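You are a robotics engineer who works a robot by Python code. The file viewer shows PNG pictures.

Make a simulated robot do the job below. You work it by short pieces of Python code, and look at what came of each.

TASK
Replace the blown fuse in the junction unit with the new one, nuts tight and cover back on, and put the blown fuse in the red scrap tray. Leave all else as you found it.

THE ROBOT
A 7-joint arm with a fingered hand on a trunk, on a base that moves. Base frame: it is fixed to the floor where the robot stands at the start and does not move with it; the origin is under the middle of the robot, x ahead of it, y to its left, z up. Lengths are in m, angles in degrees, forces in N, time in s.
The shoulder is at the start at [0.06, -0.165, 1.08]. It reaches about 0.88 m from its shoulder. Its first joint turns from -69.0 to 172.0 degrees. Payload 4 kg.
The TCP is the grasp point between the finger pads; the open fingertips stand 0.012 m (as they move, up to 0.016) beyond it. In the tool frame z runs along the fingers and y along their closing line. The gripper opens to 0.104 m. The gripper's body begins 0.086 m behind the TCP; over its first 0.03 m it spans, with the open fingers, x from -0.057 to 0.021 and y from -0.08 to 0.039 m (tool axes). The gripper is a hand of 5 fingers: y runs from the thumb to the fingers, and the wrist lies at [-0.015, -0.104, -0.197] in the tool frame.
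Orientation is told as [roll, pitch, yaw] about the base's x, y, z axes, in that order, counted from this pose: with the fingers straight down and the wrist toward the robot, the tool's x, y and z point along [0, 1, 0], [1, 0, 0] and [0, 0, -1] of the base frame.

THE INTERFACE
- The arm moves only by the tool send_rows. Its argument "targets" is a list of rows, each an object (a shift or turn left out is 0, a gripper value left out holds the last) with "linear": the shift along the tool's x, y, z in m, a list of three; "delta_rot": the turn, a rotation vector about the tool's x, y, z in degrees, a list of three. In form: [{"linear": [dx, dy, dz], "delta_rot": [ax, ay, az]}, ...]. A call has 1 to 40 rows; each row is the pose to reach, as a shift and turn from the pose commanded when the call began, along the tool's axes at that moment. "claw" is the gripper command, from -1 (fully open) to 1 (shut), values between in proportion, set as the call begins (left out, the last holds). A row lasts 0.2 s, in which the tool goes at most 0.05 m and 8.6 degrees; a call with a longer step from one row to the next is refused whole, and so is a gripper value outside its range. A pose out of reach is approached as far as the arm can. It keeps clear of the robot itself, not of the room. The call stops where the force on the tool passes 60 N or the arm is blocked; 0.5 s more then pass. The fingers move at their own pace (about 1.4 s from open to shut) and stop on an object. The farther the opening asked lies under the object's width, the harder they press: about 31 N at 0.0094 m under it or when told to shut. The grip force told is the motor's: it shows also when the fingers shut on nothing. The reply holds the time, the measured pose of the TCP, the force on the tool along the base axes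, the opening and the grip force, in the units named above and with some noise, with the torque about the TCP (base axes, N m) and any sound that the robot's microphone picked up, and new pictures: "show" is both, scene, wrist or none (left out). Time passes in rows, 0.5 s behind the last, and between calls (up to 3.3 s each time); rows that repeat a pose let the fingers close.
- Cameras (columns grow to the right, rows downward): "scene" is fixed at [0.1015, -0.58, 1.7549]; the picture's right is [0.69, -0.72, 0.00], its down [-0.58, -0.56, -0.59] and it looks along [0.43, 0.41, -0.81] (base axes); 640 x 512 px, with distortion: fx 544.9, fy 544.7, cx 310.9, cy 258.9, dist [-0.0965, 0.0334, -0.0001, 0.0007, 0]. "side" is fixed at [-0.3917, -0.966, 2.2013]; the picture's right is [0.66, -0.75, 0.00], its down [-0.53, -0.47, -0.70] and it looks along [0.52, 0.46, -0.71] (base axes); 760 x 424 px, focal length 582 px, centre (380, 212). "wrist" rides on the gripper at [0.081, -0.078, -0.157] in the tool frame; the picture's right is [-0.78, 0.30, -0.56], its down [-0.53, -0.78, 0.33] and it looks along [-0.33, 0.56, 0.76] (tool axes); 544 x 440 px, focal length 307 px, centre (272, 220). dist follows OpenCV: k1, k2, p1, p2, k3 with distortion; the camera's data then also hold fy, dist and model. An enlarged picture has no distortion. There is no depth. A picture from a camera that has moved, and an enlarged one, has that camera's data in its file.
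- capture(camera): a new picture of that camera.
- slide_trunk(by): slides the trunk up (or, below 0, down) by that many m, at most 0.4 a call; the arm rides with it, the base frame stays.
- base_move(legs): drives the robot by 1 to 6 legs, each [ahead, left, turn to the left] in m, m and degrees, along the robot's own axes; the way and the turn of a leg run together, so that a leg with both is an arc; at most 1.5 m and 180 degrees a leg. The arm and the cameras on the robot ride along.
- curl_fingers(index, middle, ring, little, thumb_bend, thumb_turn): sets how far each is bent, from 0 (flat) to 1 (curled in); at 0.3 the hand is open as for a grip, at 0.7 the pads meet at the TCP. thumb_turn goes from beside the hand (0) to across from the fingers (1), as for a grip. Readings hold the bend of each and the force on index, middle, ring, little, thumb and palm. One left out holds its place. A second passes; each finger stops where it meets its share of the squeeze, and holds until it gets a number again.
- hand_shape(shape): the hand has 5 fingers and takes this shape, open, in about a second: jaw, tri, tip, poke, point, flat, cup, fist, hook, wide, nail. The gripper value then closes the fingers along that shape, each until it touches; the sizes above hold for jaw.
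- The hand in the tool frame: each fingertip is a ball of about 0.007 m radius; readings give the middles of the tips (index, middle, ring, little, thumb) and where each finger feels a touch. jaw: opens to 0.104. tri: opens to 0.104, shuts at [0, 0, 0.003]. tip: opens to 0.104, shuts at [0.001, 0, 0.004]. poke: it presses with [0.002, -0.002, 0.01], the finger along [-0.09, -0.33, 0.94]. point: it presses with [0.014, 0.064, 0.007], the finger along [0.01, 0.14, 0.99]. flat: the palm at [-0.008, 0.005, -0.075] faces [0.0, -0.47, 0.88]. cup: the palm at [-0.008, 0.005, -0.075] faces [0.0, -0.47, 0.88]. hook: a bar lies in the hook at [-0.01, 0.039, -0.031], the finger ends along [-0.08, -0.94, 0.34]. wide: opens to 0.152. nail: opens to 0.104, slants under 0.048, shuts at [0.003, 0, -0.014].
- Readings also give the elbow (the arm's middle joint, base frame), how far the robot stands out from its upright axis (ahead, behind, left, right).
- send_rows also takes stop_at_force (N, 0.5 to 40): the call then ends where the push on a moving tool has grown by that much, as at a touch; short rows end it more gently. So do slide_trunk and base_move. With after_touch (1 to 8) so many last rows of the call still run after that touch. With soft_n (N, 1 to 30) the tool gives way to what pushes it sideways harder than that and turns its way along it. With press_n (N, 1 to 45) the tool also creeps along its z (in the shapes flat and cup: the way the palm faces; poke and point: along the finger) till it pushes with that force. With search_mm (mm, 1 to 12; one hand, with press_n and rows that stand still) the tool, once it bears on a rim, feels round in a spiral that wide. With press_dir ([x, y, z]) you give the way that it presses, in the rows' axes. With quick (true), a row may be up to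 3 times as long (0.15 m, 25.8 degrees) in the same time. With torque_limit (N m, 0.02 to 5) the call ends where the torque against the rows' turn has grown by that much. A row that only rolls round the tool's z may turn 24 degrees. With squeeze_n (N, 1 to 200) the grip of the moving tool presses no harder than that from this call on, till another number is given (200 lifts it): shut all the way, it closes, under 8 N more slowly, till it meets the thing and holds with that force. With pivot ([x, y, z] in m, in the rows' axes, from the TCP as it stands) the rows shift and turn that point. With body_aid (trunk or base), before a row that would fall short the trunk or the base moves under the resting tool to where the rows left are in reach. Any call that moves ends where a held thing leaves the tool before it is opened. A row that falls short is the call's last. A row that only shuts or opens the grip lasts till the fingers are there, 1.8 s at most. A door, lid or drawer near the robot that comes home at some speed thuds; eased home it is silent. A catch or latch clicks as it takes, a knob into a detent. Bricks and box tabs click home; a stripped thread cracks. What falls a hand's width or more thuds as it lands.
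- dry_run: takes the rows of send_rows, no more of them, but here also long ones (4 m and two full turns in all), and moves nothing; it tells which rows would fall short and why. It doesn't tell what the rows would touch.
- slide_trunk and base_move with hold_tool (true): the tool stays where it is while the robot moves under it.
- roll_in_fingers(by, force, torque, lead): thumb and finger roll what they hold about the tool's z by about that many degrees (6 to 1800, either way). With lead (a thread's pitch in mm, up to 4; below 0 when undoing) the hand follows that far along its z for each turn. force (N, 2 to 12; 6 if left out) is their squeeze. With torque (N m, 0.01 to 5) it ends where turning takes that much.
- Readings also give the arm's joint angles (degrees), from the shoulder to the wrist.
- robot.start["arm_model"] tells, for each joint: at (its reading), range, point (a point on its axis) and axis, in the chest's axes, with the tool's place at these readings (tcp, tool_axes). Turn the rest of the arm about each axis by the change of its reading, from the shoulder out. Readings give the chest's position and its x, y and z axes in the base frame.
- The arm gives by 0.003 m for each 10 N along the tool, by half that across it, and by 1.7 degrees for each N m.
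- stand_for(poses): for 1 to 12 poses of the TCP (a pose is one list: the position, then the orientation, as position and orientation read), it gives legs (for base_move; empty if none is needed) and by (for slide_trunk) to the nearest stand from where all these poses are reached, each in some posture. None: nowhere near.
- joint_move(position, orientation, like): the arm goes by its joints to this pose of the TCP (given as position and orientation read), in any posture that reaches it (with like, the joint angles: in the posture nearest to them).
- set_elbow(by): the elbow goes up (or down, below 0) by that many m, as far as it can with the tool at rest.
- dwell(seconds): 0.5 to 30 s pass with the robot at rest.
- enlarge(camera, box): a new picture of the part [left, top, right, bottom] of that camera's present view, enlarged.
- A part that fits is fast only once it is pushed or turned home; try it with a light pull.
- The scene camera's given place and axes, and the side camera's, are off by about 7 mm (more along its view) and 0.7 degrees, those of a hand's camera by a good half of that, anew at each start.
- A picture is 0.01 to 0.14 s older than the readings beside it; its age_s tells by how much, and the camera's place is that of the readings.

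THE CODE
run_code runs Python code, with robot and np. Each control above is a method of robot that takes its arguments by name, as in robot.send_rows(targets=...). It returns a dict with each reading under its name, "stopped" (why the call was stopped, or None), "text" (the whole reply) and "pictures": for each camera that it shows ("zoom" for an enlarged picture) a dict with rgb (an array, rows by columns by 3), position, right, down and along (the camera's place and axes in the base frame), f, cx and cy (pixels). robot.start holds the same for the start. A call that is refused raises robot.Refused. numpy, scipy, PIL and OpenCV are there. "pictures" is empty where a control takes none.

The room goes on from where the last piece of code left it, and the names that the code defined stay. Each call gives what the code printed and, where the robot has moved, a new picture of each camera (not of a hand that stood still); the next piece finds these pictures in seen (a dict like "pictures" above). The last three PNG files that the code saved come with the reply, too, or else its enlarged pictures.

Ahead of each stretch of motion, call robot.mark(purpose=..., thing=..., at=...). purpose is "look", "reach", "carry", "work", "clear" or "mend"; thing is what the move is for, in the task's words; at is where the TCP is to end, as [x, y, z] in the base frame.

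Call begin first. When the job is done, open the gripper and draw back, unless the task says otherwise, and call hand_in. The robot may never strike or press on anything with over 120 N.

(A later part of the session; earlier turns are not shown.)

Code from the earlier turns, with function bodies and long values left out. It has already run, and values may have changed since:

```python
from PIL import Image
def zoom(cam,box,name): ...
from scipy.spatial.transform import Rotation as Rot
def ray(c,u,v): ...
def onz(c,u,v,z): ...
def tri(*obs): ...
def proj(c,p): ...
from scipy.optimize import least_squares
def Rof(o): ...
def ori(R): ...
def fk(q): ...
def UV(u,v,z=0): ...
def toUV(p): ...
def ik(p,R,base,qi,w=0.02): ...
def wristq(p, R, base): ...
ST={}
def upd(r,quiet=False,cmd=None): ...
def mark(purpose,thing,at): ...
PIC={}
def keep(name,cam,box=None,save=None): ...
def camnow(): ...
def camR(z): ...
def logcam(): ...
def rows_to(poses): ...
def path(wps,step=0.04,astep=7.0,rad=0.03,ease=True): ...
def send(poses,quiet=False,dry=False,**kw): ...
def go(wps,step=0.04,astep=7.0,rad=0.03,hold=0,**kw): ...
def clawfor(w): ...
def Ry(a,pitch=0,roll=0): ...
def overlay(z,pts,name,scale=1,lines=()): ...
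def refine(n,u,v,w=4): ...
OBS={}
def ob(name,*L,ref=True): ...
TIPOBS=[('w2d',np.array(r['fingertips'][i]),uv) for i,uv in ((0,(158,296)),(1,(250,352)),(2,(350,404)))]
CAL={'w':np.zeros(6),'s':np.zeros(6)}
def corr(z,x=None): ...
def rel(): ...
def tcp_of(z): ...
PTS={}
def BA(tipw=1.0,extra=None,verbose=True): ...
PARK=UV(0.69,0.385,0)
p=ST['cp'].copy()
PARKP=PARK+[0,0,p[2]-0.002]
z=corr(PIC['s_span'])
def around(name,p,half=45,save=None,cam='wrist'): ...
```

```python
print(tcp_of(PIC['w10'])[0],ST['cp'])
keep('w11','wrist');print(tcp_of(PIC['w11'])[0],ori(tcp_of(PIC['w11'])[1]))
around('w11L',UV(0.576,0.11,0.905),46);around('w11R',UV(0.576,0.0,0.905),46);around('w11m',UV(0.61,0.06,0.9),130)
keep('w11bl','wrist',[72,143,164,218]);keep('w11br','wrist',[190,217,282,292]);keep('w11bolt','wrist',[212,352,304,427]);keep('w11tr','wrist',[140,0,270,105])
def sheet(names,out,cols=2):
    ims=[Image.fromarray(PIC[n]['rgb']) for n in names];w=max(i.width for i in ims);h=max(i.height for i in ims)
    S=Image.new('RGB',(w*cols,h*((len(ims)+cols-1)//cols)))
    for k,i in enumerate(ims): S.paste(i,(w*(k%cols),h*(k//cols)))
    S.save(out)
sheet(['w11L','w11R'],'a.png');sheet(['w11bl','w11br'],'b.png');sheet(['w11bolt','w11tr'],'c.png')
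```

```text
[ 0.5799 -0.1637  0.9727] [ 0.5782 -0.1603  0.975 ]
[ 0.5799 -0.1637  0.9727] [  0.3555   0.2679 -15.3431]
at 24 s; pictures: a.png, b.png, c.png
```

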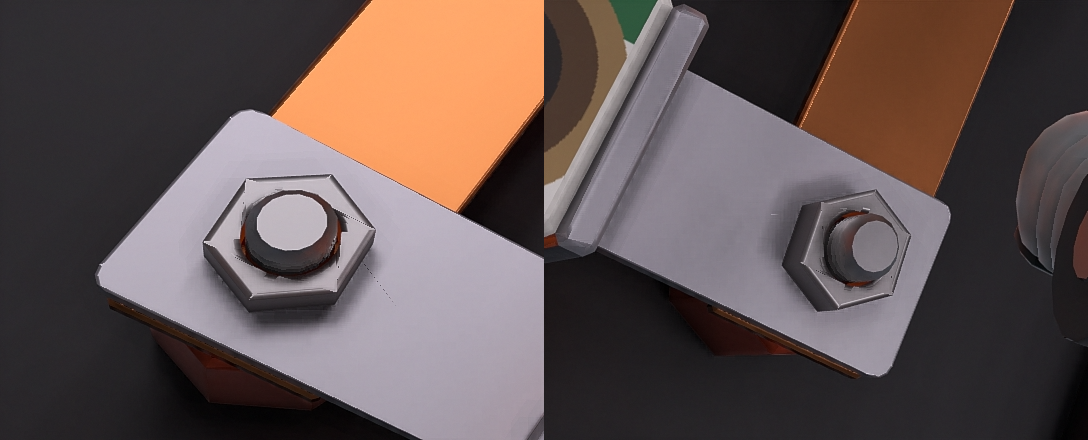

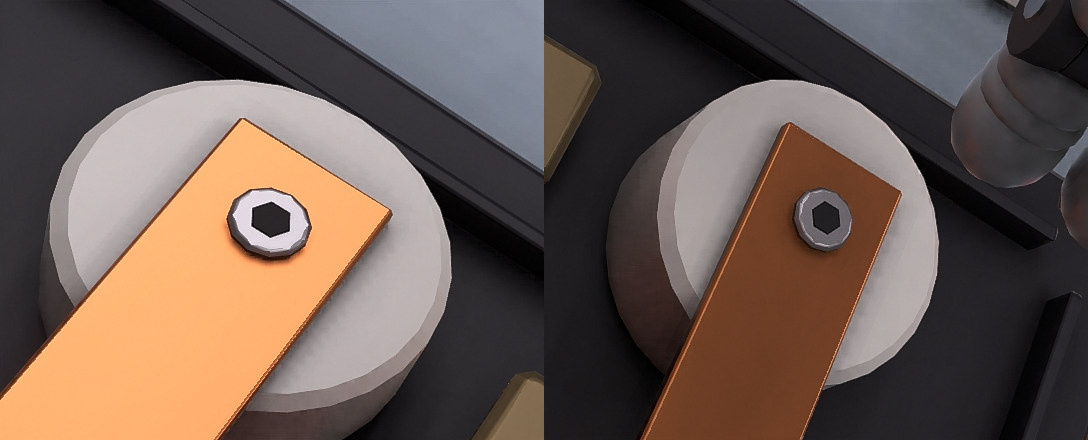

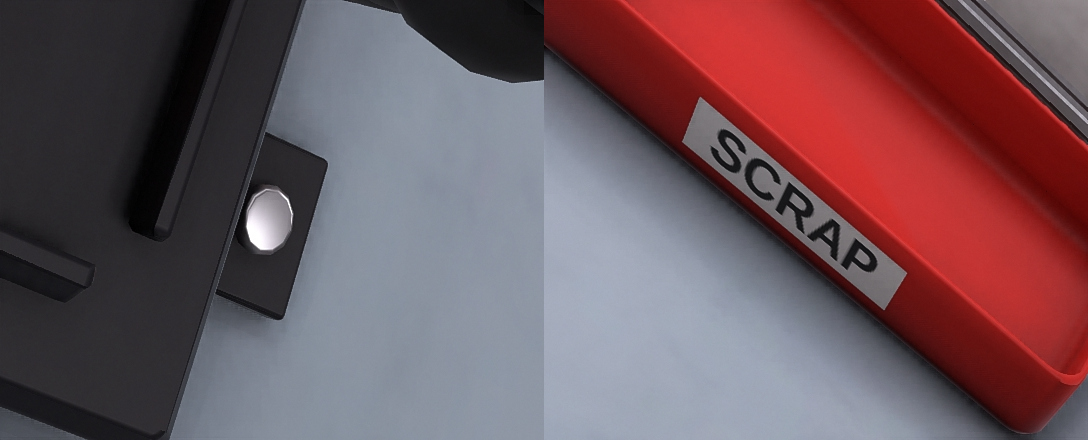

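```python
ob('studL',('w11L',292,221),('s_nutL',209,185),ref=False);ob('studR',('w11R',331,245),('s_nutR',318,246),ref=False)
ob('boltL',('w11bl',270,219),('s_nutL',555,79),ref=False);ob('boltR',('w11br',282,217),('s_in',431.5,272),ref=False)
ob('foot',('w11bolt',269,219),('s_base',364,452),ref=False)
ob('sTL',('w11tr',155,97));ob('sBL',('w11tr',138,141));ob('sTR',('w11tr',363,272));ob('sBR',('w11tr',341,310))
ob('t1',('w6b',356,249));ob('t2',('w6b',192,318));ob('t3',('w6b',357,408))
from scipy.sparse import lil_matrix
VIEW={}
def vkey(z): return tuple(np.round(z['position'],5))
def cc(n):
    z=PIC[n] if isinstance(n,str) else n
    c=corr(z)
    if z['cam']=='wrist' and vkey(z) in VIEW: c=adj(c,VIEW[vkey(z)])
    return c
def adj(c,d):
    c=dict(c);c['position']=c['position']+d[:3];Rn=Rot.from_rotvec(d[3:]).as_matrix()@camR(c);c['right'],c['down'],c['along']=Rn.T;return c
VSIG={}
def BA(tipw=1.0,extra=None,verbose=True):
    names=[k for k in OBS if len(OBS[k])>=2]
    X0=[PTS[k] if k in PTS else tri(*[(cc(n),*uv) for n,uv in OBS[k].items()])[0] for k in names]
    T={n:tcp_of(PIC[n]) for n,_,_ in TIPOBS}
    V=sorted({vkey(PIC[n]) for k in names for n in OBS[k] if PIC[n]['cam']=='wrist'});VI={v:i for i,v in enumerate(V)};nv=len(V)
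    vs=np.array([np.r_[[0.0007]*3,[0.0015]*3]*VSIG.get(v,1) for v in V])
    L={n:{k:v for k,v in PIC[n].items() if k!='rgb'} for k in names for n in OBS[k]}
    def f(x,det=False):
        cw,cs=x[:6],x[6:12];dv=x[12:12+6*nv].reshape(-1,6);X=x[12+6*nv:].reshape(-1,3);res=[];C={};D=[]
        def cam(n):
            if n not in C:
                C[n]=adj(corr(L[n],cw),dv[VI[vkey(L[n])]]) if L[n]['cam']=='wrist' else corr(L[n],cs)
            return C[n]
        for k,P in zip(names,X):
            for n,uv in OBS[k].items():
                c=cam(n);d=np.linalg.norm(P-c['position']);sg=np.hypot(0.9,c['f']*0.00008/d)
                e=(proj(c,P)-uv);res+=list(e/sg)
                if det: D.append((k,n,np.round(e*d/c['f']*1000,2)))
        for n,t,uv in TIPOBS:
            c=corr(PIC[n],cw);p,R=T[n];e=(proj(c,p+R@t)-uv)*0.2/c['f'];res+=list(e/0.0007*tipw);D.append(('tip',n,np.round(e*1000,2)))
        res+=list(cw/np.r_[[0.003]*3,[0.006]*3])+list(cs/np.r_[0.006,0.006,0.01,[0.01]*3])+list(np.ravel(dv/vs))
        if extra: res+=list(extra(dict(zip(names,X))))
        return D if det else np.array(res)
    s=least_squares(f,np.r_[CAL['w'],CAL['s'],np.ravel([VIEW.get(v,np.zeros(6)) for v in V]),np.ravel(X0)],x_scale=0.001,loss='soft_l1',f_scale=2,max_nfev=30)
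    CAL['w'],CAL['s']=s.x[:6],s.x[6:12];VIEW.update(dict(zip(V,s.x[12:12+6*nv].reshape(-1,6))));PTS.update(dict(zip(names,s.x[12+6*nv:].reshape(-1,3))))
    print('cost',round(s.cost,1),'w',CAL['w'][:3]*1000,np.degrees(CAL['w'][3:]),'s',CAL['s'][:3]*1000,np.degrees(CAL['s'][3:]))
    if verbose:
        for k in names: print(k,toUV(PTS[k]))
        print([d for d in f(s.x,True) if np.abs(d[2]).max()>0.5])
VSIG[vkey(PIC['w11'])]=2.0
def EX(P):
    e=[(P[k][2]-0.9258)/0.0007 for k in ('t1','t2','t3')]
    e+=[(P['studL'][2]-P['studR'][2])/0.0001,(P['boltL'][2]-P['boltR'][2])/0.0001,(P['nfFar'][2]-P['nfNear'][2])/0.0002,(P['sTL'][2]-P['sTR'][2])/0.0002]
    return e
BA(1.0,EX)
def hexfit(n,pts,z):
    P=np.array([toUV(onz(cc(n),*p,z))[:2] for p in pts]);c=P.mean(0);d=P-c
    a=np.degrees(np.angle(np.mean(np.exp(6j*np.arctan2(d[:,1],d[:,0])))))/6
    return c,np.linalg.norm(d,axis=1).mean(),a
zt=PTS['studL'][2]
for dz in (0.004,0.005,0.006,0.007):
    print(dz,hexfit('w11L',[(248,180),(330,176),(373,229),(337,291),(250,296),(204,242)],zt-dz),hexfit('w11R',[(331,191),(365,233),(348,294),(294,307),(259,262),(276,203)],zt-dz))
print(rel()[0])
```

```text
cost 10.3 w [ 2.1577 -2.3448 -2.9223] [-0.1535  0.2489 -0.0811] s [ 0.3187  3.7425 -2.0627] [ 0.2875  0.1069 -0.1516]
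t1 [0.6257 0.1299 0.9256]
t2 [0.5857 0.152  0.9258]
t3 [0.5856 0.1081 0.9258]
FL [0.6784 0.1712 0.9251]
sTL [0.8659 0.1678 0.8752]
sBL [0.8658 0.1679 0.8592]
sTR [0.8659 0.098  0.8752]
sBR [0.8659 0.0981 0.8592]
nfFar [0.5587 0.2762 0.868 ]
nfNear [0.4469 0.2783 0.868 ]
studL [0.5728 0.1078 0.9143]
studR [ 0.5727 -0.0036  0.9144]
boltL [0.6403 0.1079 0.9019]
boltR [ 0.6403 -0.0036  0.9019]
foot [ 0.555  -0.0893  0.858 ]
[('FL', 'zs', array([-1.08,  0.11])), ('tip', 'w2d', array([0.52, 0.27]))]
0.004 (array([0.5724, 0.1076]), np.float64(0.007186286259188111), np.float64(5.916773590082869)) (array([ 0.5724, -0.003 ]), np.float64(0.007161136103919987), np.float64(6.538309214314633))
0.005 (array([0.5726, 0.1077]), np.float64(0.007218434853593647), np.float64(5.916773590082939)) (array([ 0.5726, -0.0034]), np.float64(0.007193172186506253), np.float64(6.5383092143143715))
0.006 (array([0.5729, 0.1078]), np.float64(0.007250583447999199), np.float64(5.916773590082904)) (array([ 0.5728, -0.0037]), np.float64(0.007225208269092465), np.float64(6.5383092143146735))
0.007 (array([0.5731, 0.1079]), np.float64(0.007282732042404721), np.float64(5.916773590082698)) (array([ 0.573 , -0.0041]), np.float64(0.007257244351678756), np.float64(6.538309214314577))
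[ 0.0816 -0.0788 -0.1565]
at 24 s; pictures: none, as the robot has not moved
```

```python
z=cc('s_span')
print([toUV(onz(z,*p,0.872)) for p in [(190,71),(447,438)]])
print('bars',[toUV(onz(z,*p,0.868)) for p in [(171,175),(189,199),(287,109),(304,132),(314,392),(333,417),(435,317),(454,341)]])
go([(UV(0.545,-0.25,0.965),Ry(0)),(UV(0.5375,-0.288,0.915),Ry(0))],step=0.04,rad=0.03,hold=1,claw=clawfor(0.034))
keep('w12','wrist')
around('w12r',UV(0.537,-0.2075,0.872),46,'a.png');around('w12m',UV(0.537,-0.26,0.872),120,'b.png')
print(ST['r']['fingertips'])
```

```text
[array([ 0.5354, -0.2109,  0.872 ]), array([ 0.5361, -0.3624,  0.872 ])]
bars [array([ 0.5094, -0.239 ,  0.868 ]), array([ 0.51  , -0.2496,  0.868 ]), array([ 0.5582, -0.239 ,  0.868 ]), array([ 0.5584, -0.2492,  0.868 ]), array([ 0.5086, -0.327 ,  0.868 ]), array([ 0.5092, -0.337 ,  0.868 ]), array([ 0.5583, -0.3266,  0.868 ]), array([ 0.5589, -0.3365,  0.868 ])]
t 26.4 p [ 0.4421 -0.4238  0.9099] uv [ 0.5393 -0.2902  0.9099] o [0.4, 0.2, -15.3] F [0.2, 0.3, 0.7] T [-0.04, -0.01, 0.0] w 0.0331 ff 0.2 stop None
    finger forces: [0.1, 0.0, 0.1, 0.0, 0.0, 0.0] | joint angles: [104.4, 94.6, -97.4, 94.8, 89.3, -60.2, 0.4] | joints allow a turn about the tool's z of: [190.0, -110.0]
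[[0.0062, 0.0226, 0.0034], [-0.0115, 0.0236, 0.0046], [-0.0276, 0.0253, -0.0004], [-0.0426, 0.0271, -0.0126], [0.0, -0.0252, 0.0031]]
at 26 s; pictures: scene, wrist, side, a.png, b.png
```

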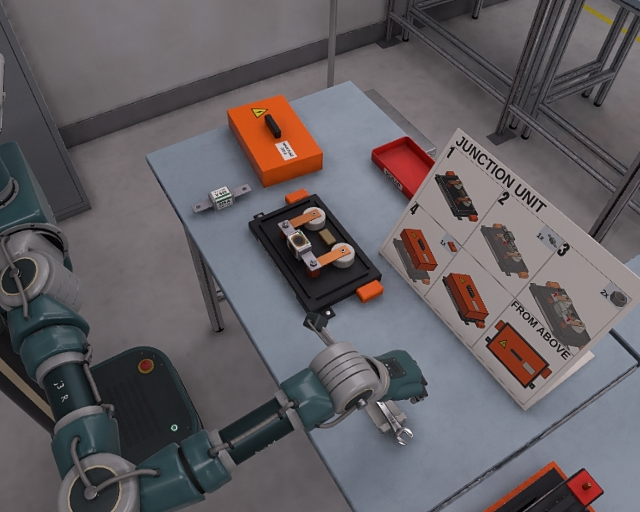

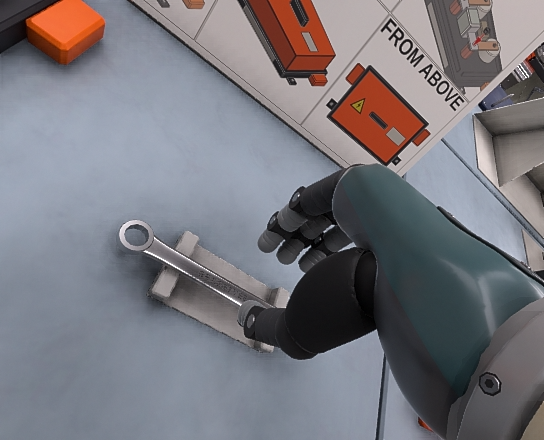

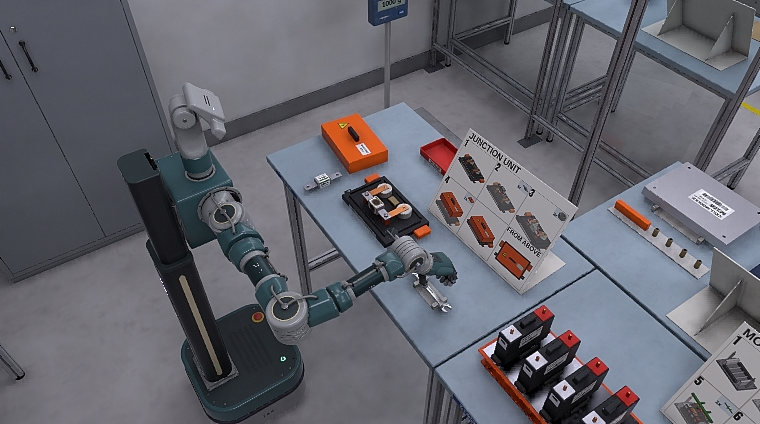

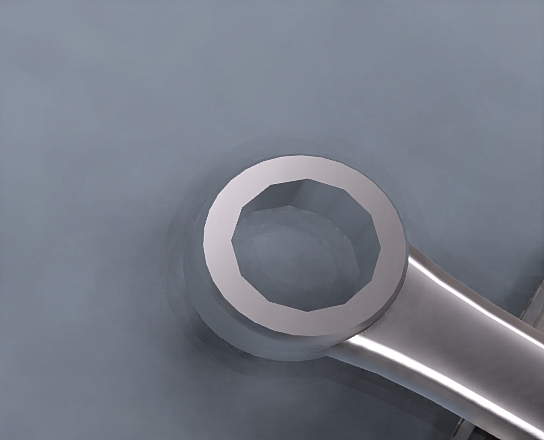

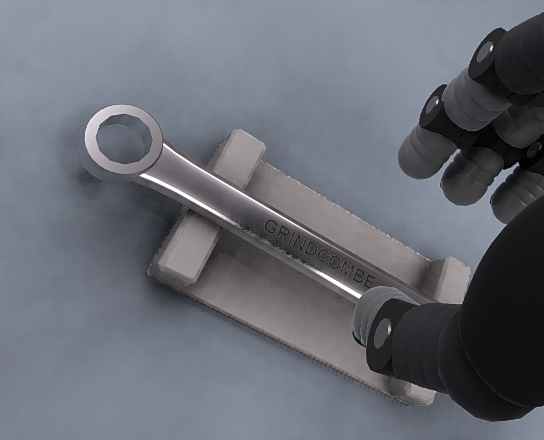

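```python
print(ST['r']['chest position'],ST['r']['trunk travel left (down, up)'])
def dwell(s=0.5,quiet=False):
    cmd=(ST['cp'],ST['cR']);r=robot.dwell(seconds=s);upd(r,quiet,cmd=cmd);logcam();return r
r=dwell();print(r['chest position'],toUV(ST['cp']))
keep('w13','wrist');keep('w13r','wrist',[90,200,182,275],'a.png');keep('w13m','wrist',[100,200,300,362],'b.png')
keep('w13p','wrist',[0,0,150,120],'c.png')
```

```text
[0.1184, 0.1917, 1.0762] [-0.574, 0.336]
t 26.9 p [ 0.4417 -0.4231  0.9101] uv [ 0.5387 -0.2897  0.9101] o [0.2, 0.2, -15.4] F [-0.1, 0.5, -0.2] T [0.0, -0.02, -0.03] w 0.0331 ff 0.1 stop None
    mean force: [0.04, 0.04, 0.13] | finger forces: [0.0, 0.0, 0.0, 0.1, 0.1, 0.0] | joint angles: [104.4, 94.7, -97.4, 94.9, 89.2, -60.2, 0.4]
[0.1183, 0.1917, 1.0762] [ 0.5375 -0.288   0.915 ]
at 27 s; pictures: scene, wrist, side, a.png, b.png, c.png
```

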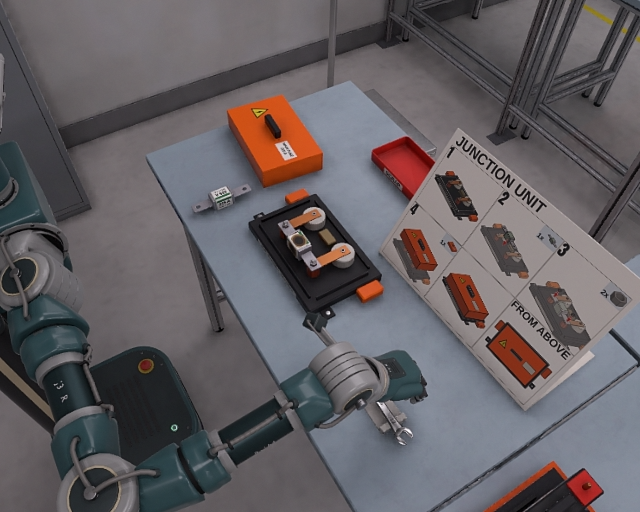

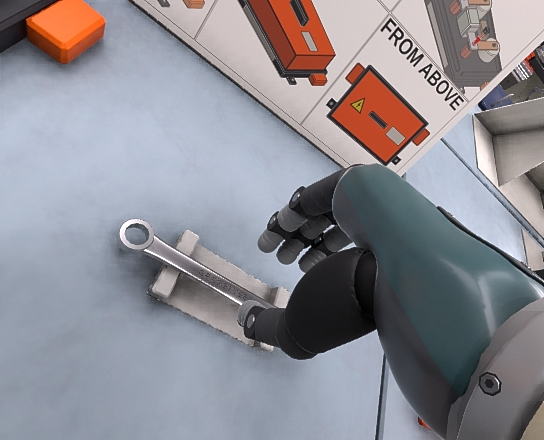

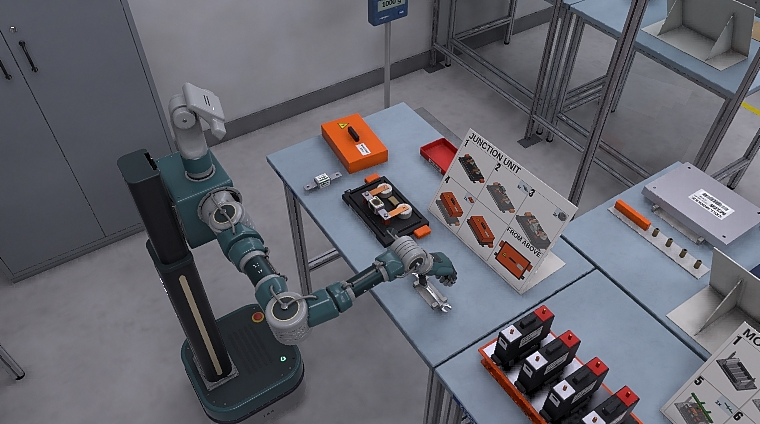

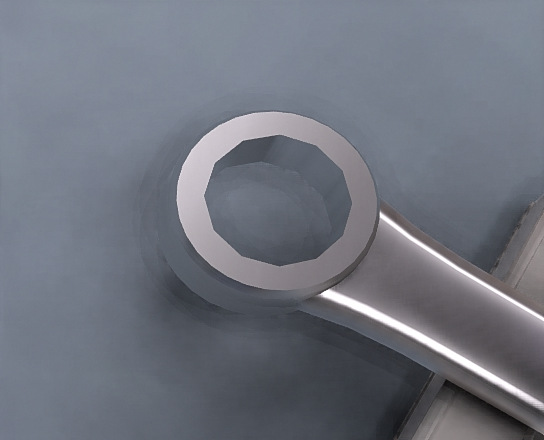

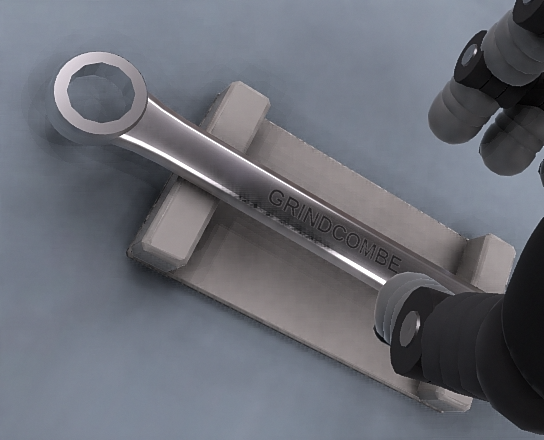

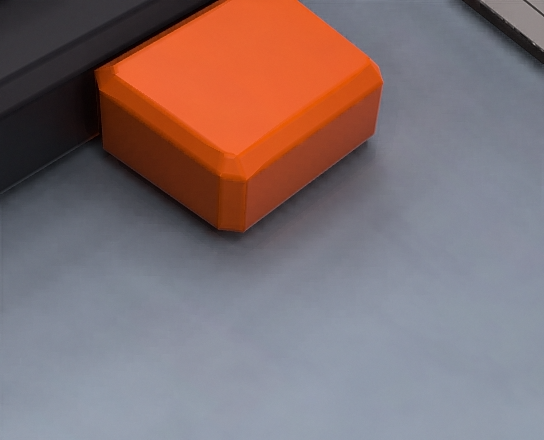

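```python
ring12=[(279,134),(316,146),(344,171),(352,203),(344,236),(316,258),(279,266),(242,255),(214,230),(204,196),(215,165),(243,142)]
print(np.mean(ring12,0))
ob('ring0',('w13r',278.6,200),('s_span',190.5,70.5),ref=False)
BA(1.0,EX,verbose=False);print(toUV(PTS['ring0']),toUV(PTS['studR']))
zr=PTS['ring0'][2]
P=np.array([toUV(onz(cc('w13r'),*p,zr))[:2] for p in ring12]);c=P.mean(0);d=P-c
print(c,np.linalg.norm(d,axis=1),np.degrees(np.arctan2(d[:,1],d[:,0])))
print('outer',[np.linalg.norm(toUV(onz(cc('w13r'),*p,zr))[:2]-c) for p in [(177,198),(278,111),(379,203),(280,290)]])
for h in (0.006,0.007,0.008,0.009):print(h,proj(cc('w13r'),onz(cc('w13r'),279,134,zr)-[0,0,h]))
zs_=cc('s_span');print('jaw',toUV(onz(zs_,447,438,zr)), 'shank edges',[toUV(onz(zs_,*p,zr-0.002)) for p in [(272,232),(295,216),(327,312),(351,296)]])
print('bars',[toUV(onz(cc('w13m'),*p,zr-0.006)) for p in [(236,83),(267,102),(144,243),(180,262),(490,236),(514,249)]])
print('base',[toUV(onz(cc('w13m'),*p,0.85)) for p in [(127,256),(440,411)]])
print(tcp_of(PIC['w13'])[0],ST['p'],rel()[0])
```

```text
[279.     200.1667]
cost 10.3 w [ 2.1848 -2.3795 -2.9422] [-0.1551  0.2456 -0.0692] s [ 0.1283  3.9501 -2.3306] [ 0.2958  0.1156 -0.1364]
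[ 0.5338 -0.2128  0.8772] [ 0.5727 -0.0036  0.9143]
[ 0.5339 -0.2128] [0.0074 0.0072 0.0074 0.0073 0.0075 0.0072 0.0072 0.0072 0.0073 0.0073
 0.0072 0.0072] [  30.9497   -0.0305  -31.0414  -60.0024  -90.0956 -120.0095 -150.3054
  179.5097  149.4309  119.5899   91.1764   60.578 ]
outer [np.float64(0.009876427875885914), np.float64(0.009985227498309412), np.float64(0.010114515175813075), np.float64(0.009829687758652688)]
0.006 [266.7328 151.5876]
0.007 [264.7879 154.4513]
0.008 [262.858 157.293]
0.009 [260.9428 160.113 ]
jaw [ 0.5343 -0.3635  0.8772] shank edges [array([ 0.5255, -0.2762,  0.8752]), array([ 0.5355, -0.2755,  0.8752]), array([ 0.5255, -0.3087,  0.8752]), array([ 0.5357, -0.3083,  0.8752])]
bars [array([ 0.556 , -0.239 ,  0.8712]), array([ 0.5559, -0.2484,  0.8712]), array([ 0.51  , -0.2387,  0.8712]), array([ 0.5098, -0.248 ,  0.8712]), array([ 0.5559, -0.3248,  0.8712]), array([ 0.5563, -0.3339,  0.8712])]
base [array([ 0.5106, -0.2397,  0.85  ]), array([ 0.5107, -0.3385,  0.85  ])]
[ 0.4405 -0.4237  0.9105] [ 0.4417 -0.4231  0.9101] [ 0.0816 -0.0788 -0.1566]
at 27 s; pictures: none, as the robot has not moved
```

```python
def est():
    z=camnow();p,R=tcp_of(z)
    return (p+ST['p'])/2,Rot.from_matrix(np.array([R,ST['R']])).mean().as_matrix()
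def sync():
    ST['cp'],ST['cR']=est()
sync()
SPG=UV(0.5343,-0.287,0.8760)
mark('reach','spanner',SPG)
r=go([(SPG,Ry(0))],step=0.015,hold=1)
print(toUV(est()[0]))
keep('w14','wrist');around('w14r',PTS['ring0'],46,'a.png');keep('w14m','wrist',[170,200,330,330],'b.png')
```

```text
t 28.2 p [ 0.4391 -0.4185  0.8781] uv [ 0.535  -0.2859  0.8781] o [0.0, 0.1, -15.5] F [-0.7, 0.6, -0.8] T [-0.02, 0.02, 0.0] w 0.0331 ff 0.0 stop None
    finger forces: [0.1, 0.0, 0.0, 0.1, 0.0, 0.0] | joint angles: [101.1, 95.9, -99.8, 96.6, 88.1, -54.2, 1.2] | joints allow a turn about the tool's z of: [180.0, -150.0]
[ 0.5348 -0.2859  0.8774]
at 28 s; pictures: scene, wrist, side, a.png, b.png
```

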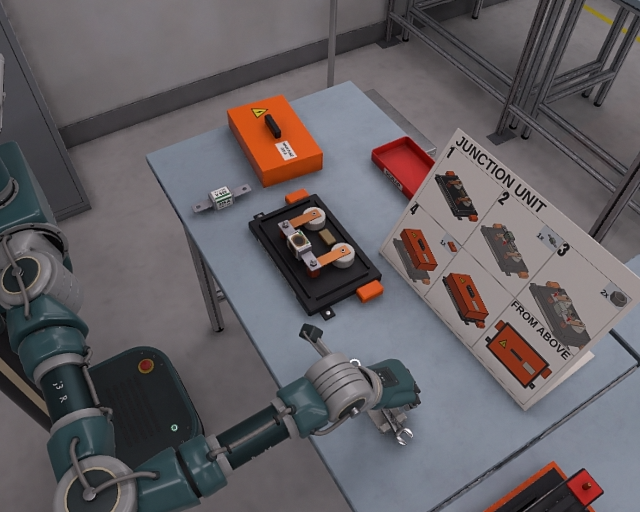

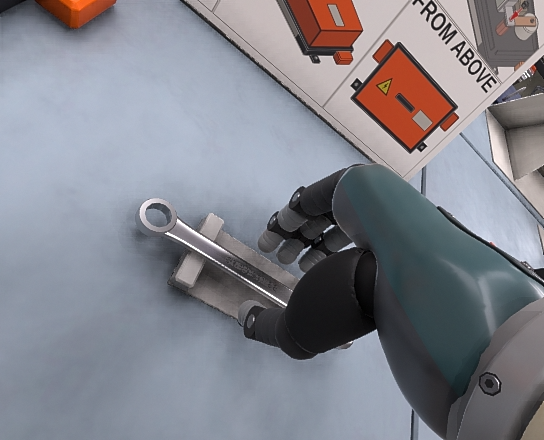

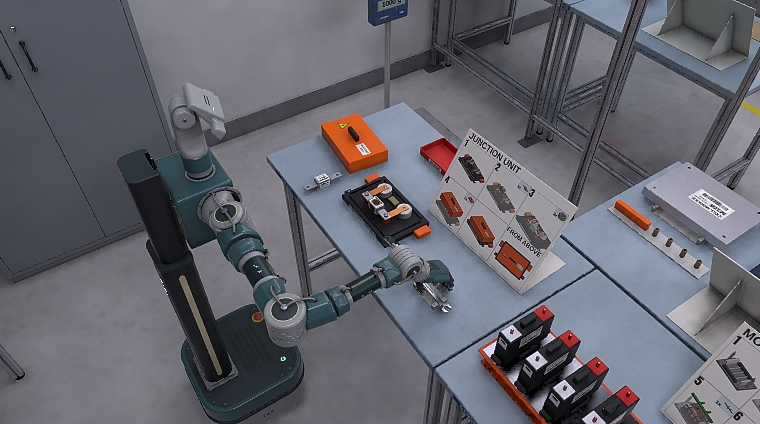

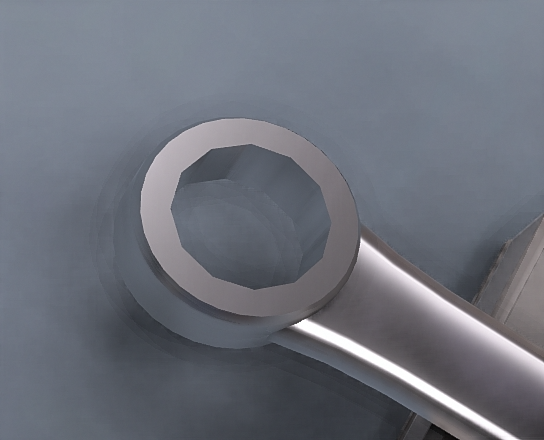

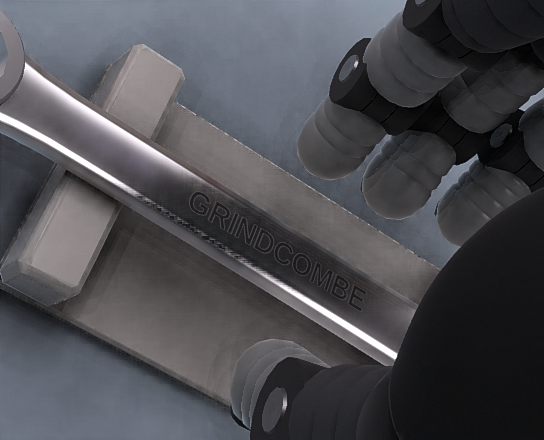

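```python
ob('ring0',('w14r',250,217),ref=False)
ft=np.array(r['fingertips']);print(ft)
TIPOBS+=[('w14m',ft[0],(329,148)),('w14m',ft[1],(393,188)),('w14m',ft[2],(467,216))]
BA(1.0,EX,verbose=True)
def tcpv(n):
    z=PIC[n];c=adj(z,VIEW[vkey(z)]) if vkey(z) in VIEW else z
    return tcp_of(c)
p,R=tcpv('w14r');print('tcp',toUV(p),'ring in tool',R.T@(PTS['ring0']-p))
```

```text
[[ 0.0062  0.0226  0.0034]
 [-0.0115  0.0236  0.0046]
 [-0.0276  0.0253 -0.0004]
 [-0.0426  0.0271 -0.0126]
 [ 0.     -0.0252  0.0031]]
cost 12.1 w [ 2.3589 -2.1892 -3.3068] [-0.1548  0.2217 -0.0767] s [ 0.4416  4.2631 -3.7343] [ 0.2976  0.0951 -0.1322]
t1 [0.6255 0.1298 0.9256]
t2 [0.5854 0.1519 0.9259]
t3 [0.5854 0.108  0.9258]
FL [0.6783 0.1712 0.9251]
sTL [0.8661 0.1678 0.875 ]
sBL [0.8659 0.1678 0.8591]
sTR [0.8661 0.0979 0.875 ]
sBR [0.866 0.098 0.859]
nfFar [0.5584 0.2762 0.8682]
nfNear [0.4465 0.2783 0.8682]
studL [0.5726 0.1077 0.9143]
studR [ 0.5725 -0.0038  0.9143]
boltL [0.6402 0.1078 0.9018]
boltR [ 0.6401 -0.0039  0.9018]
foot [ 0.5547 -0.0897  0.8578]
ring0 [ 0.5347 -0.212   0.8736]
[('FL', 'zs', array([-1.08,  0.12]))]
tcp [ 0.5348 -0.2866  0.8769] ring in tool [0.0746 0.0001 0.0036]
at 28 s; pictures: none, as the robot has not moved
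```

```python
keep('w14b','wrist',[152,232,244,307],'a.png');keep('w14c','wrist',[165,200,257,275],'b.png')
im=Image.fromarray(PIC['s_span']['rgb']).crop((140,20,400,280)).resize((1040,1040),Image.LANCZOS);im.save('c.png')
```

```text
at 28 s; pictures: a.png, b.png, c.png
```

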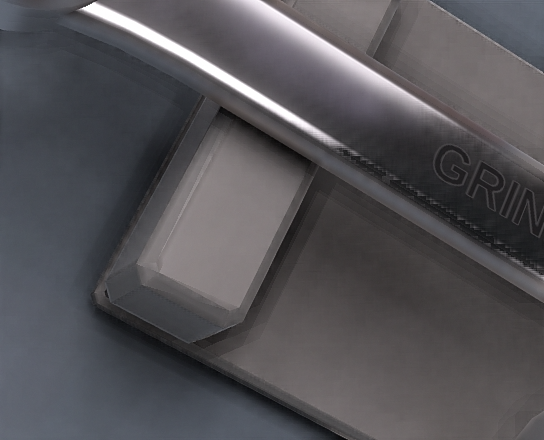

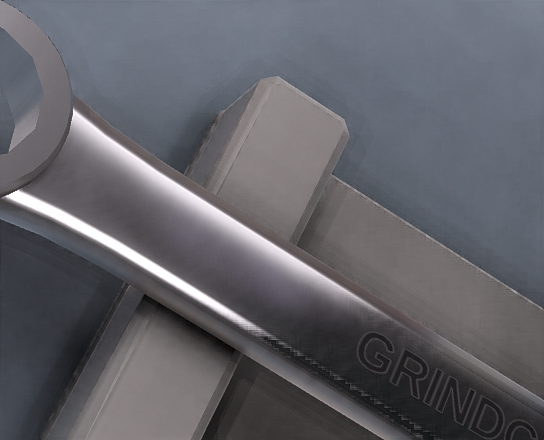

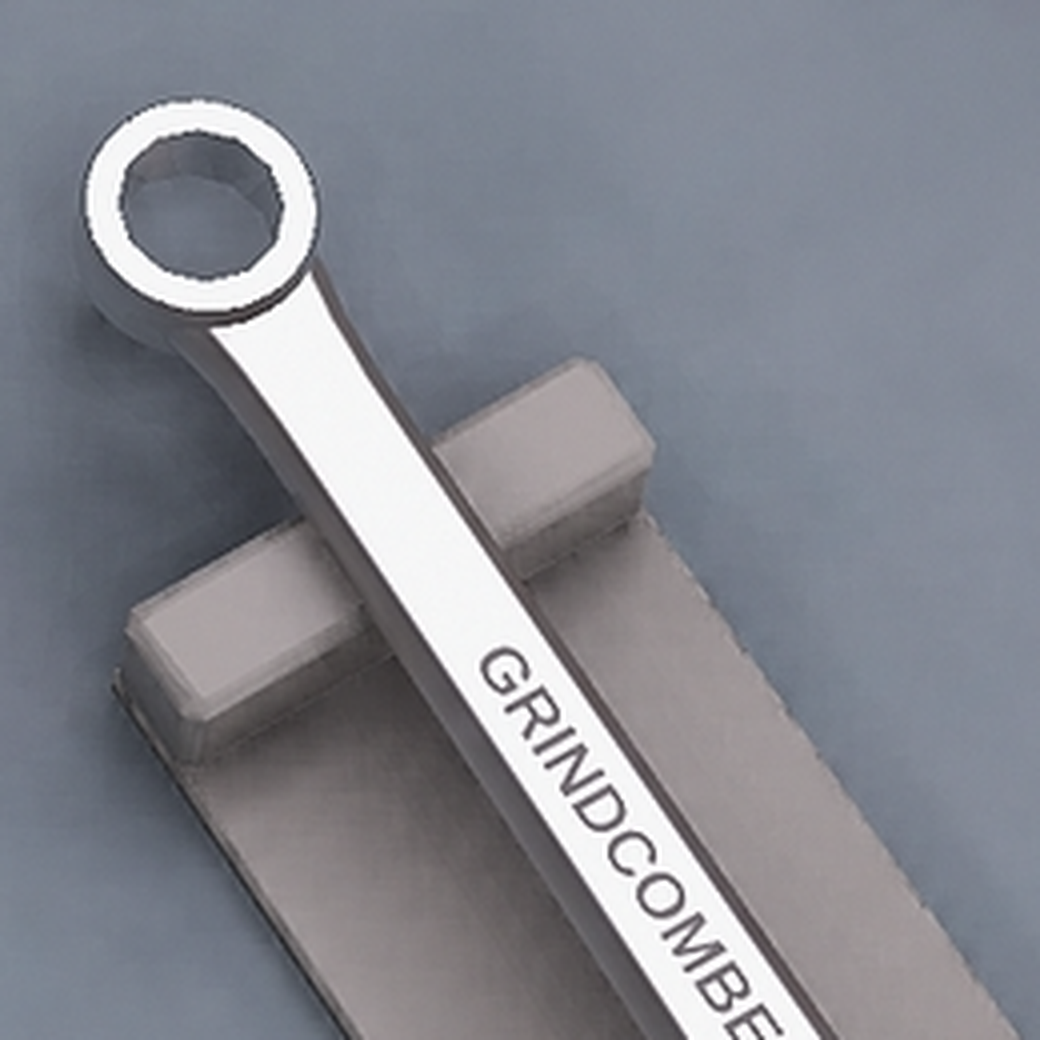

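```python
c=cc('w14b')
print('base edge',toUV(onz(c,97,309,0.85)),toUV(onz(c,328,438,0.85)))
for zz in (0.860,0.863,0.866,0.869): print(zz,'face top',toUV(onz(c,140,286,zz)),toUV(onz(c,226,329,zz)),'top',toUV(onz(c,159,273,zz)),toUV(onz(c,238,311,zz)),'far',toUV(onz(cc('w14c'),276,77,zz)), 'shank low edge',toUV(onz(c,270,136,zz+0.001)))
c=cc('s_span')
print('base edge',toUV(onz(c,140+135/4,20+740/4,0.85)),toUV(onz(c,140+350/4,20+1035/4,0.85)))
for zz in (0.860,0.863,0.866,0.869): print(zz,'face top',toUV(onz(c,140+126/4,20+637/4,zz)),toUV(onz(c,140+186/4,20+716/4,zz)),'far',toUV(onz(c,140+583/4,20+358/4,zz)))
print(tri((cc('w14b'),159,273),(c,140+148/4,20+620/4)),tri((cc('w14b'),238,311),(c,140+203/4,20+697/4)))
```

```text
base edge [ 0.5102 -0.2395  0.85  ] [ 0.5094 -0.2679  0.85  ]
0.86 face top [ 0.5112 -0.2404  0.86  ] [ 0.5114 -0.2501  0.86  ] top [ 0.5132 -0.2414  0.86  ] [ 0.5136 -0.2504  0.86  ] far [ 0.5626 -0.2405  0.86  ] shank low edge [ 0.5312 -0.2449  0.861 ]
0.863 face top [ 0.5103 -0.2398  0.863 ] [ 0.5105 -0.2493  0.863 ] top [ 0.5123 -0.2408  0.863 ] [ 0.5127 -0.2496  0.863 ] far [ 0.5608 -0.2399  0.863 ] shank low edge [ 0.5299 -0.2442  0.864 ]
0.866 face top [ 0.5093 -0.2392  0.866 ] [ 0.5096 -0.2486  0.866 ] top [ 0.5113 -0.2402  0.866 ] [ 0.5117 -0.2488  0.866 ] far [ 0.559  -0.2394  0.866 ] shank low edge [ 0.5286 -0.2435  0.867 ]
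0.869 face top [ 0.5084 -0.2386  0.869 ] [ 0.5086 -0.2478  0.869 ] top [ 0.5103 -0.2396  0.869 ] [ 0.5107 -0.2481  0.869 ] far [ 0.5572 -0.2388  0.869 ] shank low edge [ 0.5274 -0.2429  0.87  ]
base edge [ 0.5089 -0.2436  0.85  ] [ 0.5102 -0.2757  0.85  ]
0.86 face top [ 0.5106 -0.2384  0.86  ] [ 0.5111 -0.2472  0.86  ] far [ 0.5601 -0.2369  0.86  ]
0.863 face top [ 0.5097 -0.2394  0.863 ] [ 0.5102 -0.2482  0.863 ] far [ 0.5591 -0.2379  0.863 ]
0.866 face top [ 0.5088 -0.2404  0.866 ] [ 0.5093 -0.2492  0.866 ] far [ 0.558  -0.2389  0.866 ]
0.869 face top [ 0.5079 -0.2414  0.869 ] [ 0.5085 -0.2501  0.869 ] far [ 0.557  -0.2399  0.869 ]
(array([ 0.4285, -0.3681,  0.8663]), [0.0, 0.0]) (array([ 0.4264, -0.3763,  0.8667]), [0.0, 0.0])
at 28 s; pictures: none, as the robot has not moved
```

```python
ST['cp']=tcpv('w14r')[0]
SPG=UV(0.5351,-0.2882,0.8722)
r=send([(SPG,ST['cR'])]*8,claw=1.0)
print(r['fingertips'],r['bend'],toUV(est()[0]))
keep('w15','wrist');keep('w15r','wrist',[115,175,207,250],'a.png');keep('w15m','wrist',[170,200,330,330],'b.png')
```

```text
t 30.1 p [ 0.4389 -0.4193  0.8764] uv [ 0.535  -0.2868  0.8764] o [0.3, -0.2, -15.5] F [0.1, 0.0, 6.6] T [0.16, -0.02, 0.0] w 0.0034 ff 31.0 stop None
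    mean force: [0.26, -0.18, 1.76] | finger forces: [15.5, 5.4, 1.8, 0.0, 54.4, 0.1] | touch: [[0.0055, 0.0048, 0.0057], [-0.0103, 0.0027, 0.0053], [-0.0316, 0.002, 0.006], -, [-0.0006, -0.0078, 0.0081]] | joint angles: [100.8, 95.8, -99.9, 96.1, 88.7, -53.7, 0.8] | joints allow a turn about the tool's z of: [180.0, -150.0]
[[0.0065, 0.0088, 0.0039], [-0.0109, 0.0073, 0.0032], [-0.027, 0.0043, -0.0014], [-0.042, 0.006, -0.0122], [0.0018, -0.0073, 0.0008]] [0.68, 0.7, 0.71, 0.71, 0.67, 1.0] [ 0.5355 -0.2868  0.8766]
at 30 s; pictures: scene, wrist, side, a.png, b.png
```

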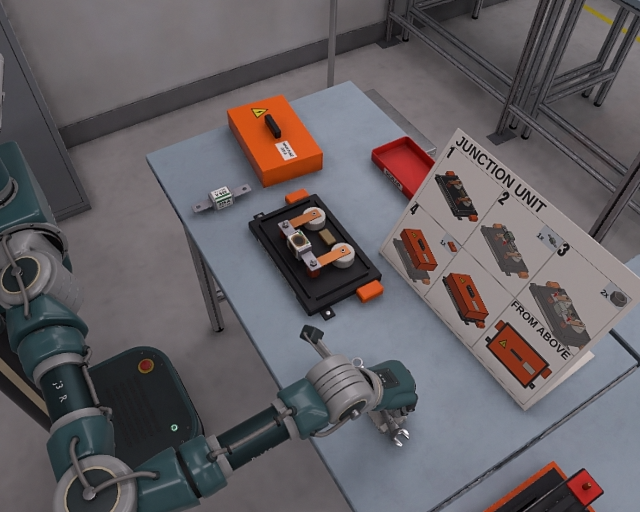

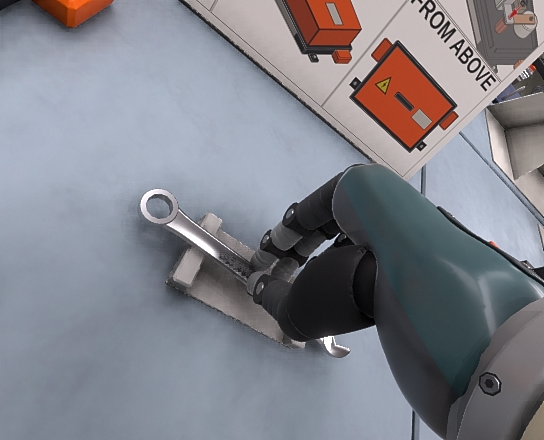

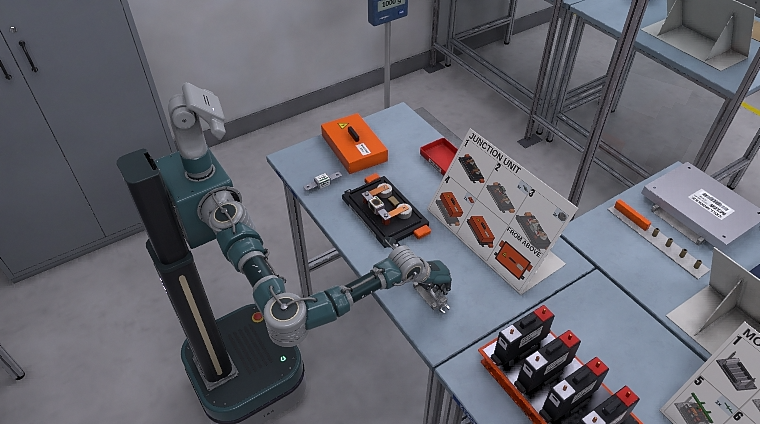

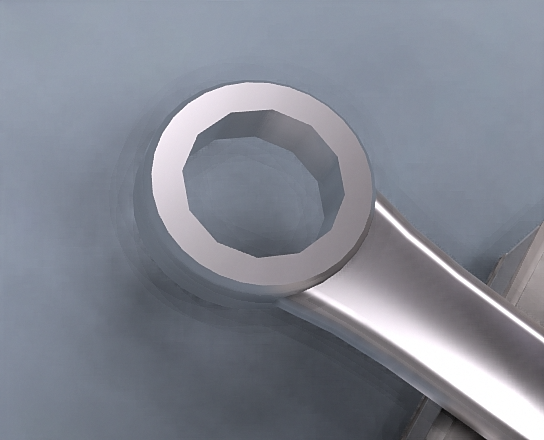

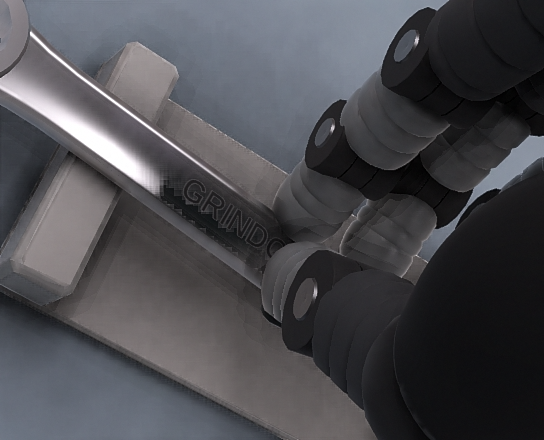

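```python
mark('mend','spanner',SPG)
r=send([(SPG,ST['cR'])]*3,claw=clawfor(0.03))
print(r['fingertips'],toUV(est()[0]),toUV(ST['cp']))
keep('w16','wrist');keep('w16r','wrist',[115,175,207,250],'a.png');keep('w16m','wrist',[170,200,330,330],'b.png');keep('s_span2','scene',[340,350,440,450],'c.png')
```

```text
t 32.6 p [ 0.4401 -0.4202  0.8778] uv [ 0.5364 -0.2873  0.8778] o [0.5, -0.1, -15.4] F [0.6, -0.5, 0.0] T [-0.03, 0.01, 0.04] w 0.0301 ff 0.1 stop None
    mean force: [0.02, 0.18, 0.69] | finger forces: [0.0, 0.0, 0.0, 0.1, 0.1, 0.0] | joint angles: [100.9, 95.8, -99.6, 96.1, 88.8, -54.1, 0.7] | joints allow a turn about the tool's z of: [180.0, -150.0]
[[0.0054, 0.022, 0.0041], [-0.0109, 0.022, 0.0032], [-0.0287, 0.0228, -0.0002], [-0.0418, 0.0246, -0.0116], [0.0003, -0.0235, 0.0037]] [ 0.536  -0.2876  0.8775] [ 0.5351 -0.2882  0.8722]
at 33 s; pictures: scene, wrist, side, a.png, b.png, c.png
```

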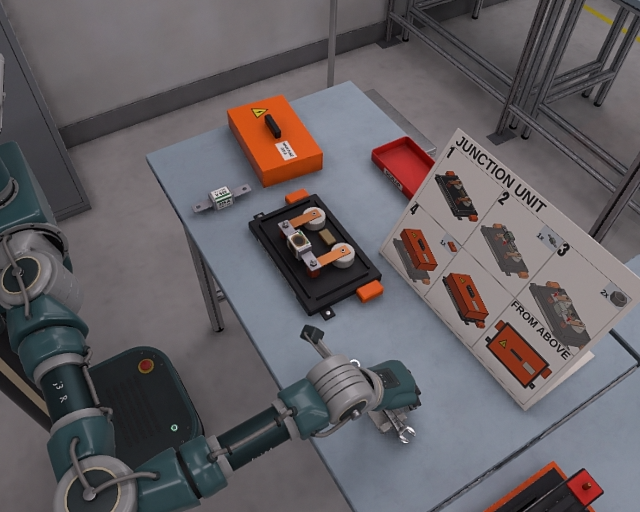

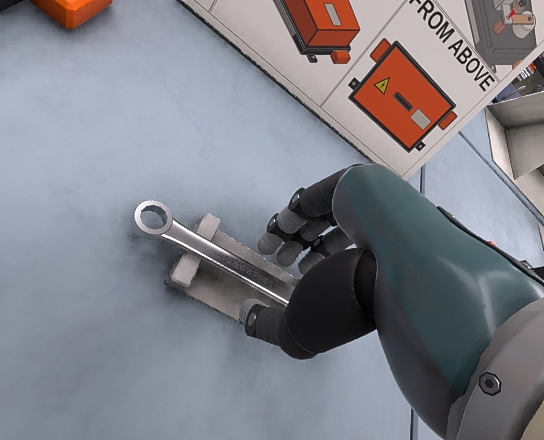

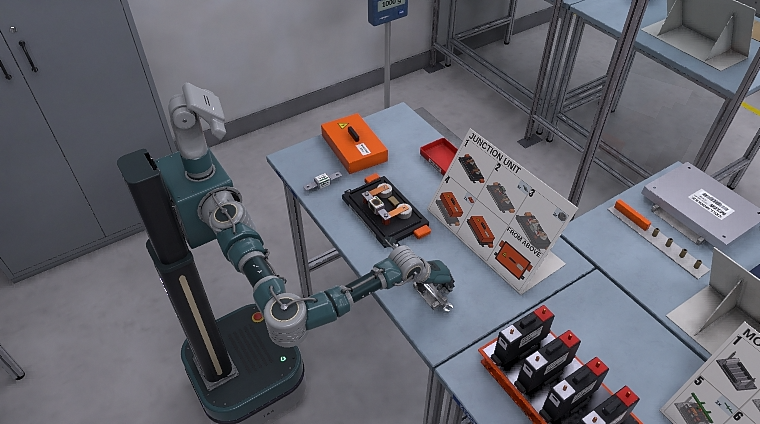

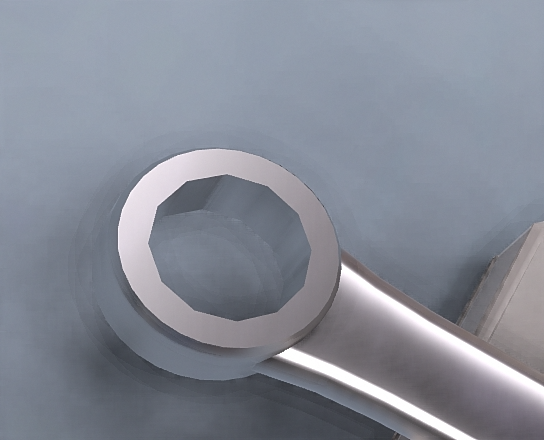

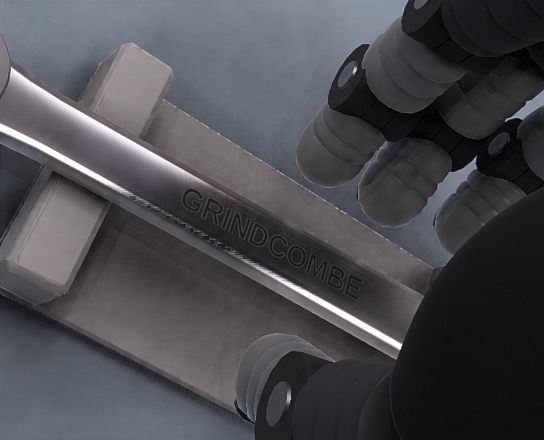

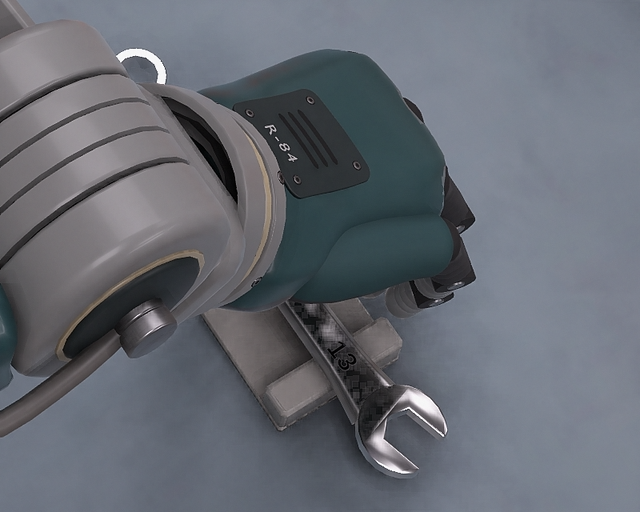

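```python
sync()
c=cc('w16r');rc=toUV(onz(c,230,248,0.8736));print('ring',rc,'jaw',toUV(onz(cc('s_span2'),404,432,0.8720)), 'jaw0',toUV(onz(cc('s_span'),441,440,0.8720)))
SPG=UV(0.5360,-0.2875,0.8722)
p0=ST['cp'].copy()
r=send([((p0+SPG)/2,Ry(1.0)),(SPG,Ry(1.0)),(SPG,Ry(1.0))])
print(r['fingertips'],toUV(est()[0]),toUV(ST['cp']),r['chest position'])
keep('w17','wrist');keep('w17r','wrist',[115,175,207,250],'a.png');keep('w17m','wrist',[170,200,330,330],'b.png')
```

```text
ring [ 0.5334 -0.212   0.8736] jaw [ 0.5389 -0.363   0.872 ] jaw0 [ 0.5336 -0.3628  0.872 ]
t 33.6 p [ 0.4378 -0.42    0.8681] uv [ 0.5341 -0.2877  0.8681] o [-0.4, 0.4, -14.5] F [0.4, -0.3, 0.1] T [0.03, 0.04, -0.01] w 0.0301 ff 0.0 stop None
    finger forces: [0.1, 0.1, 0.0, 0.1, 0.0, 0.0] | joint angles: [99.9, 95.6, -100.3, 96.1, 88.5, -53.0, -0.2] | joints allow a turn about the tool's z of: [180.0, -150.0]
[[0.0054, 0.022, 0.0041], [-0.0109, 0.022, 0.0032], [-0.0287, 0.0228, -0.0002], [-0.0418, 0.0246, -0.0116], [0.0003, -0.0235, 0.0037]] [ 0.5343 -0.2878  0.8678] [ 0.536  -0.2875  0.8722] [0.1179, 0.1929, 1.0766]
at 34 s; pictures: scene, wrist, side, a.png, b.png
```

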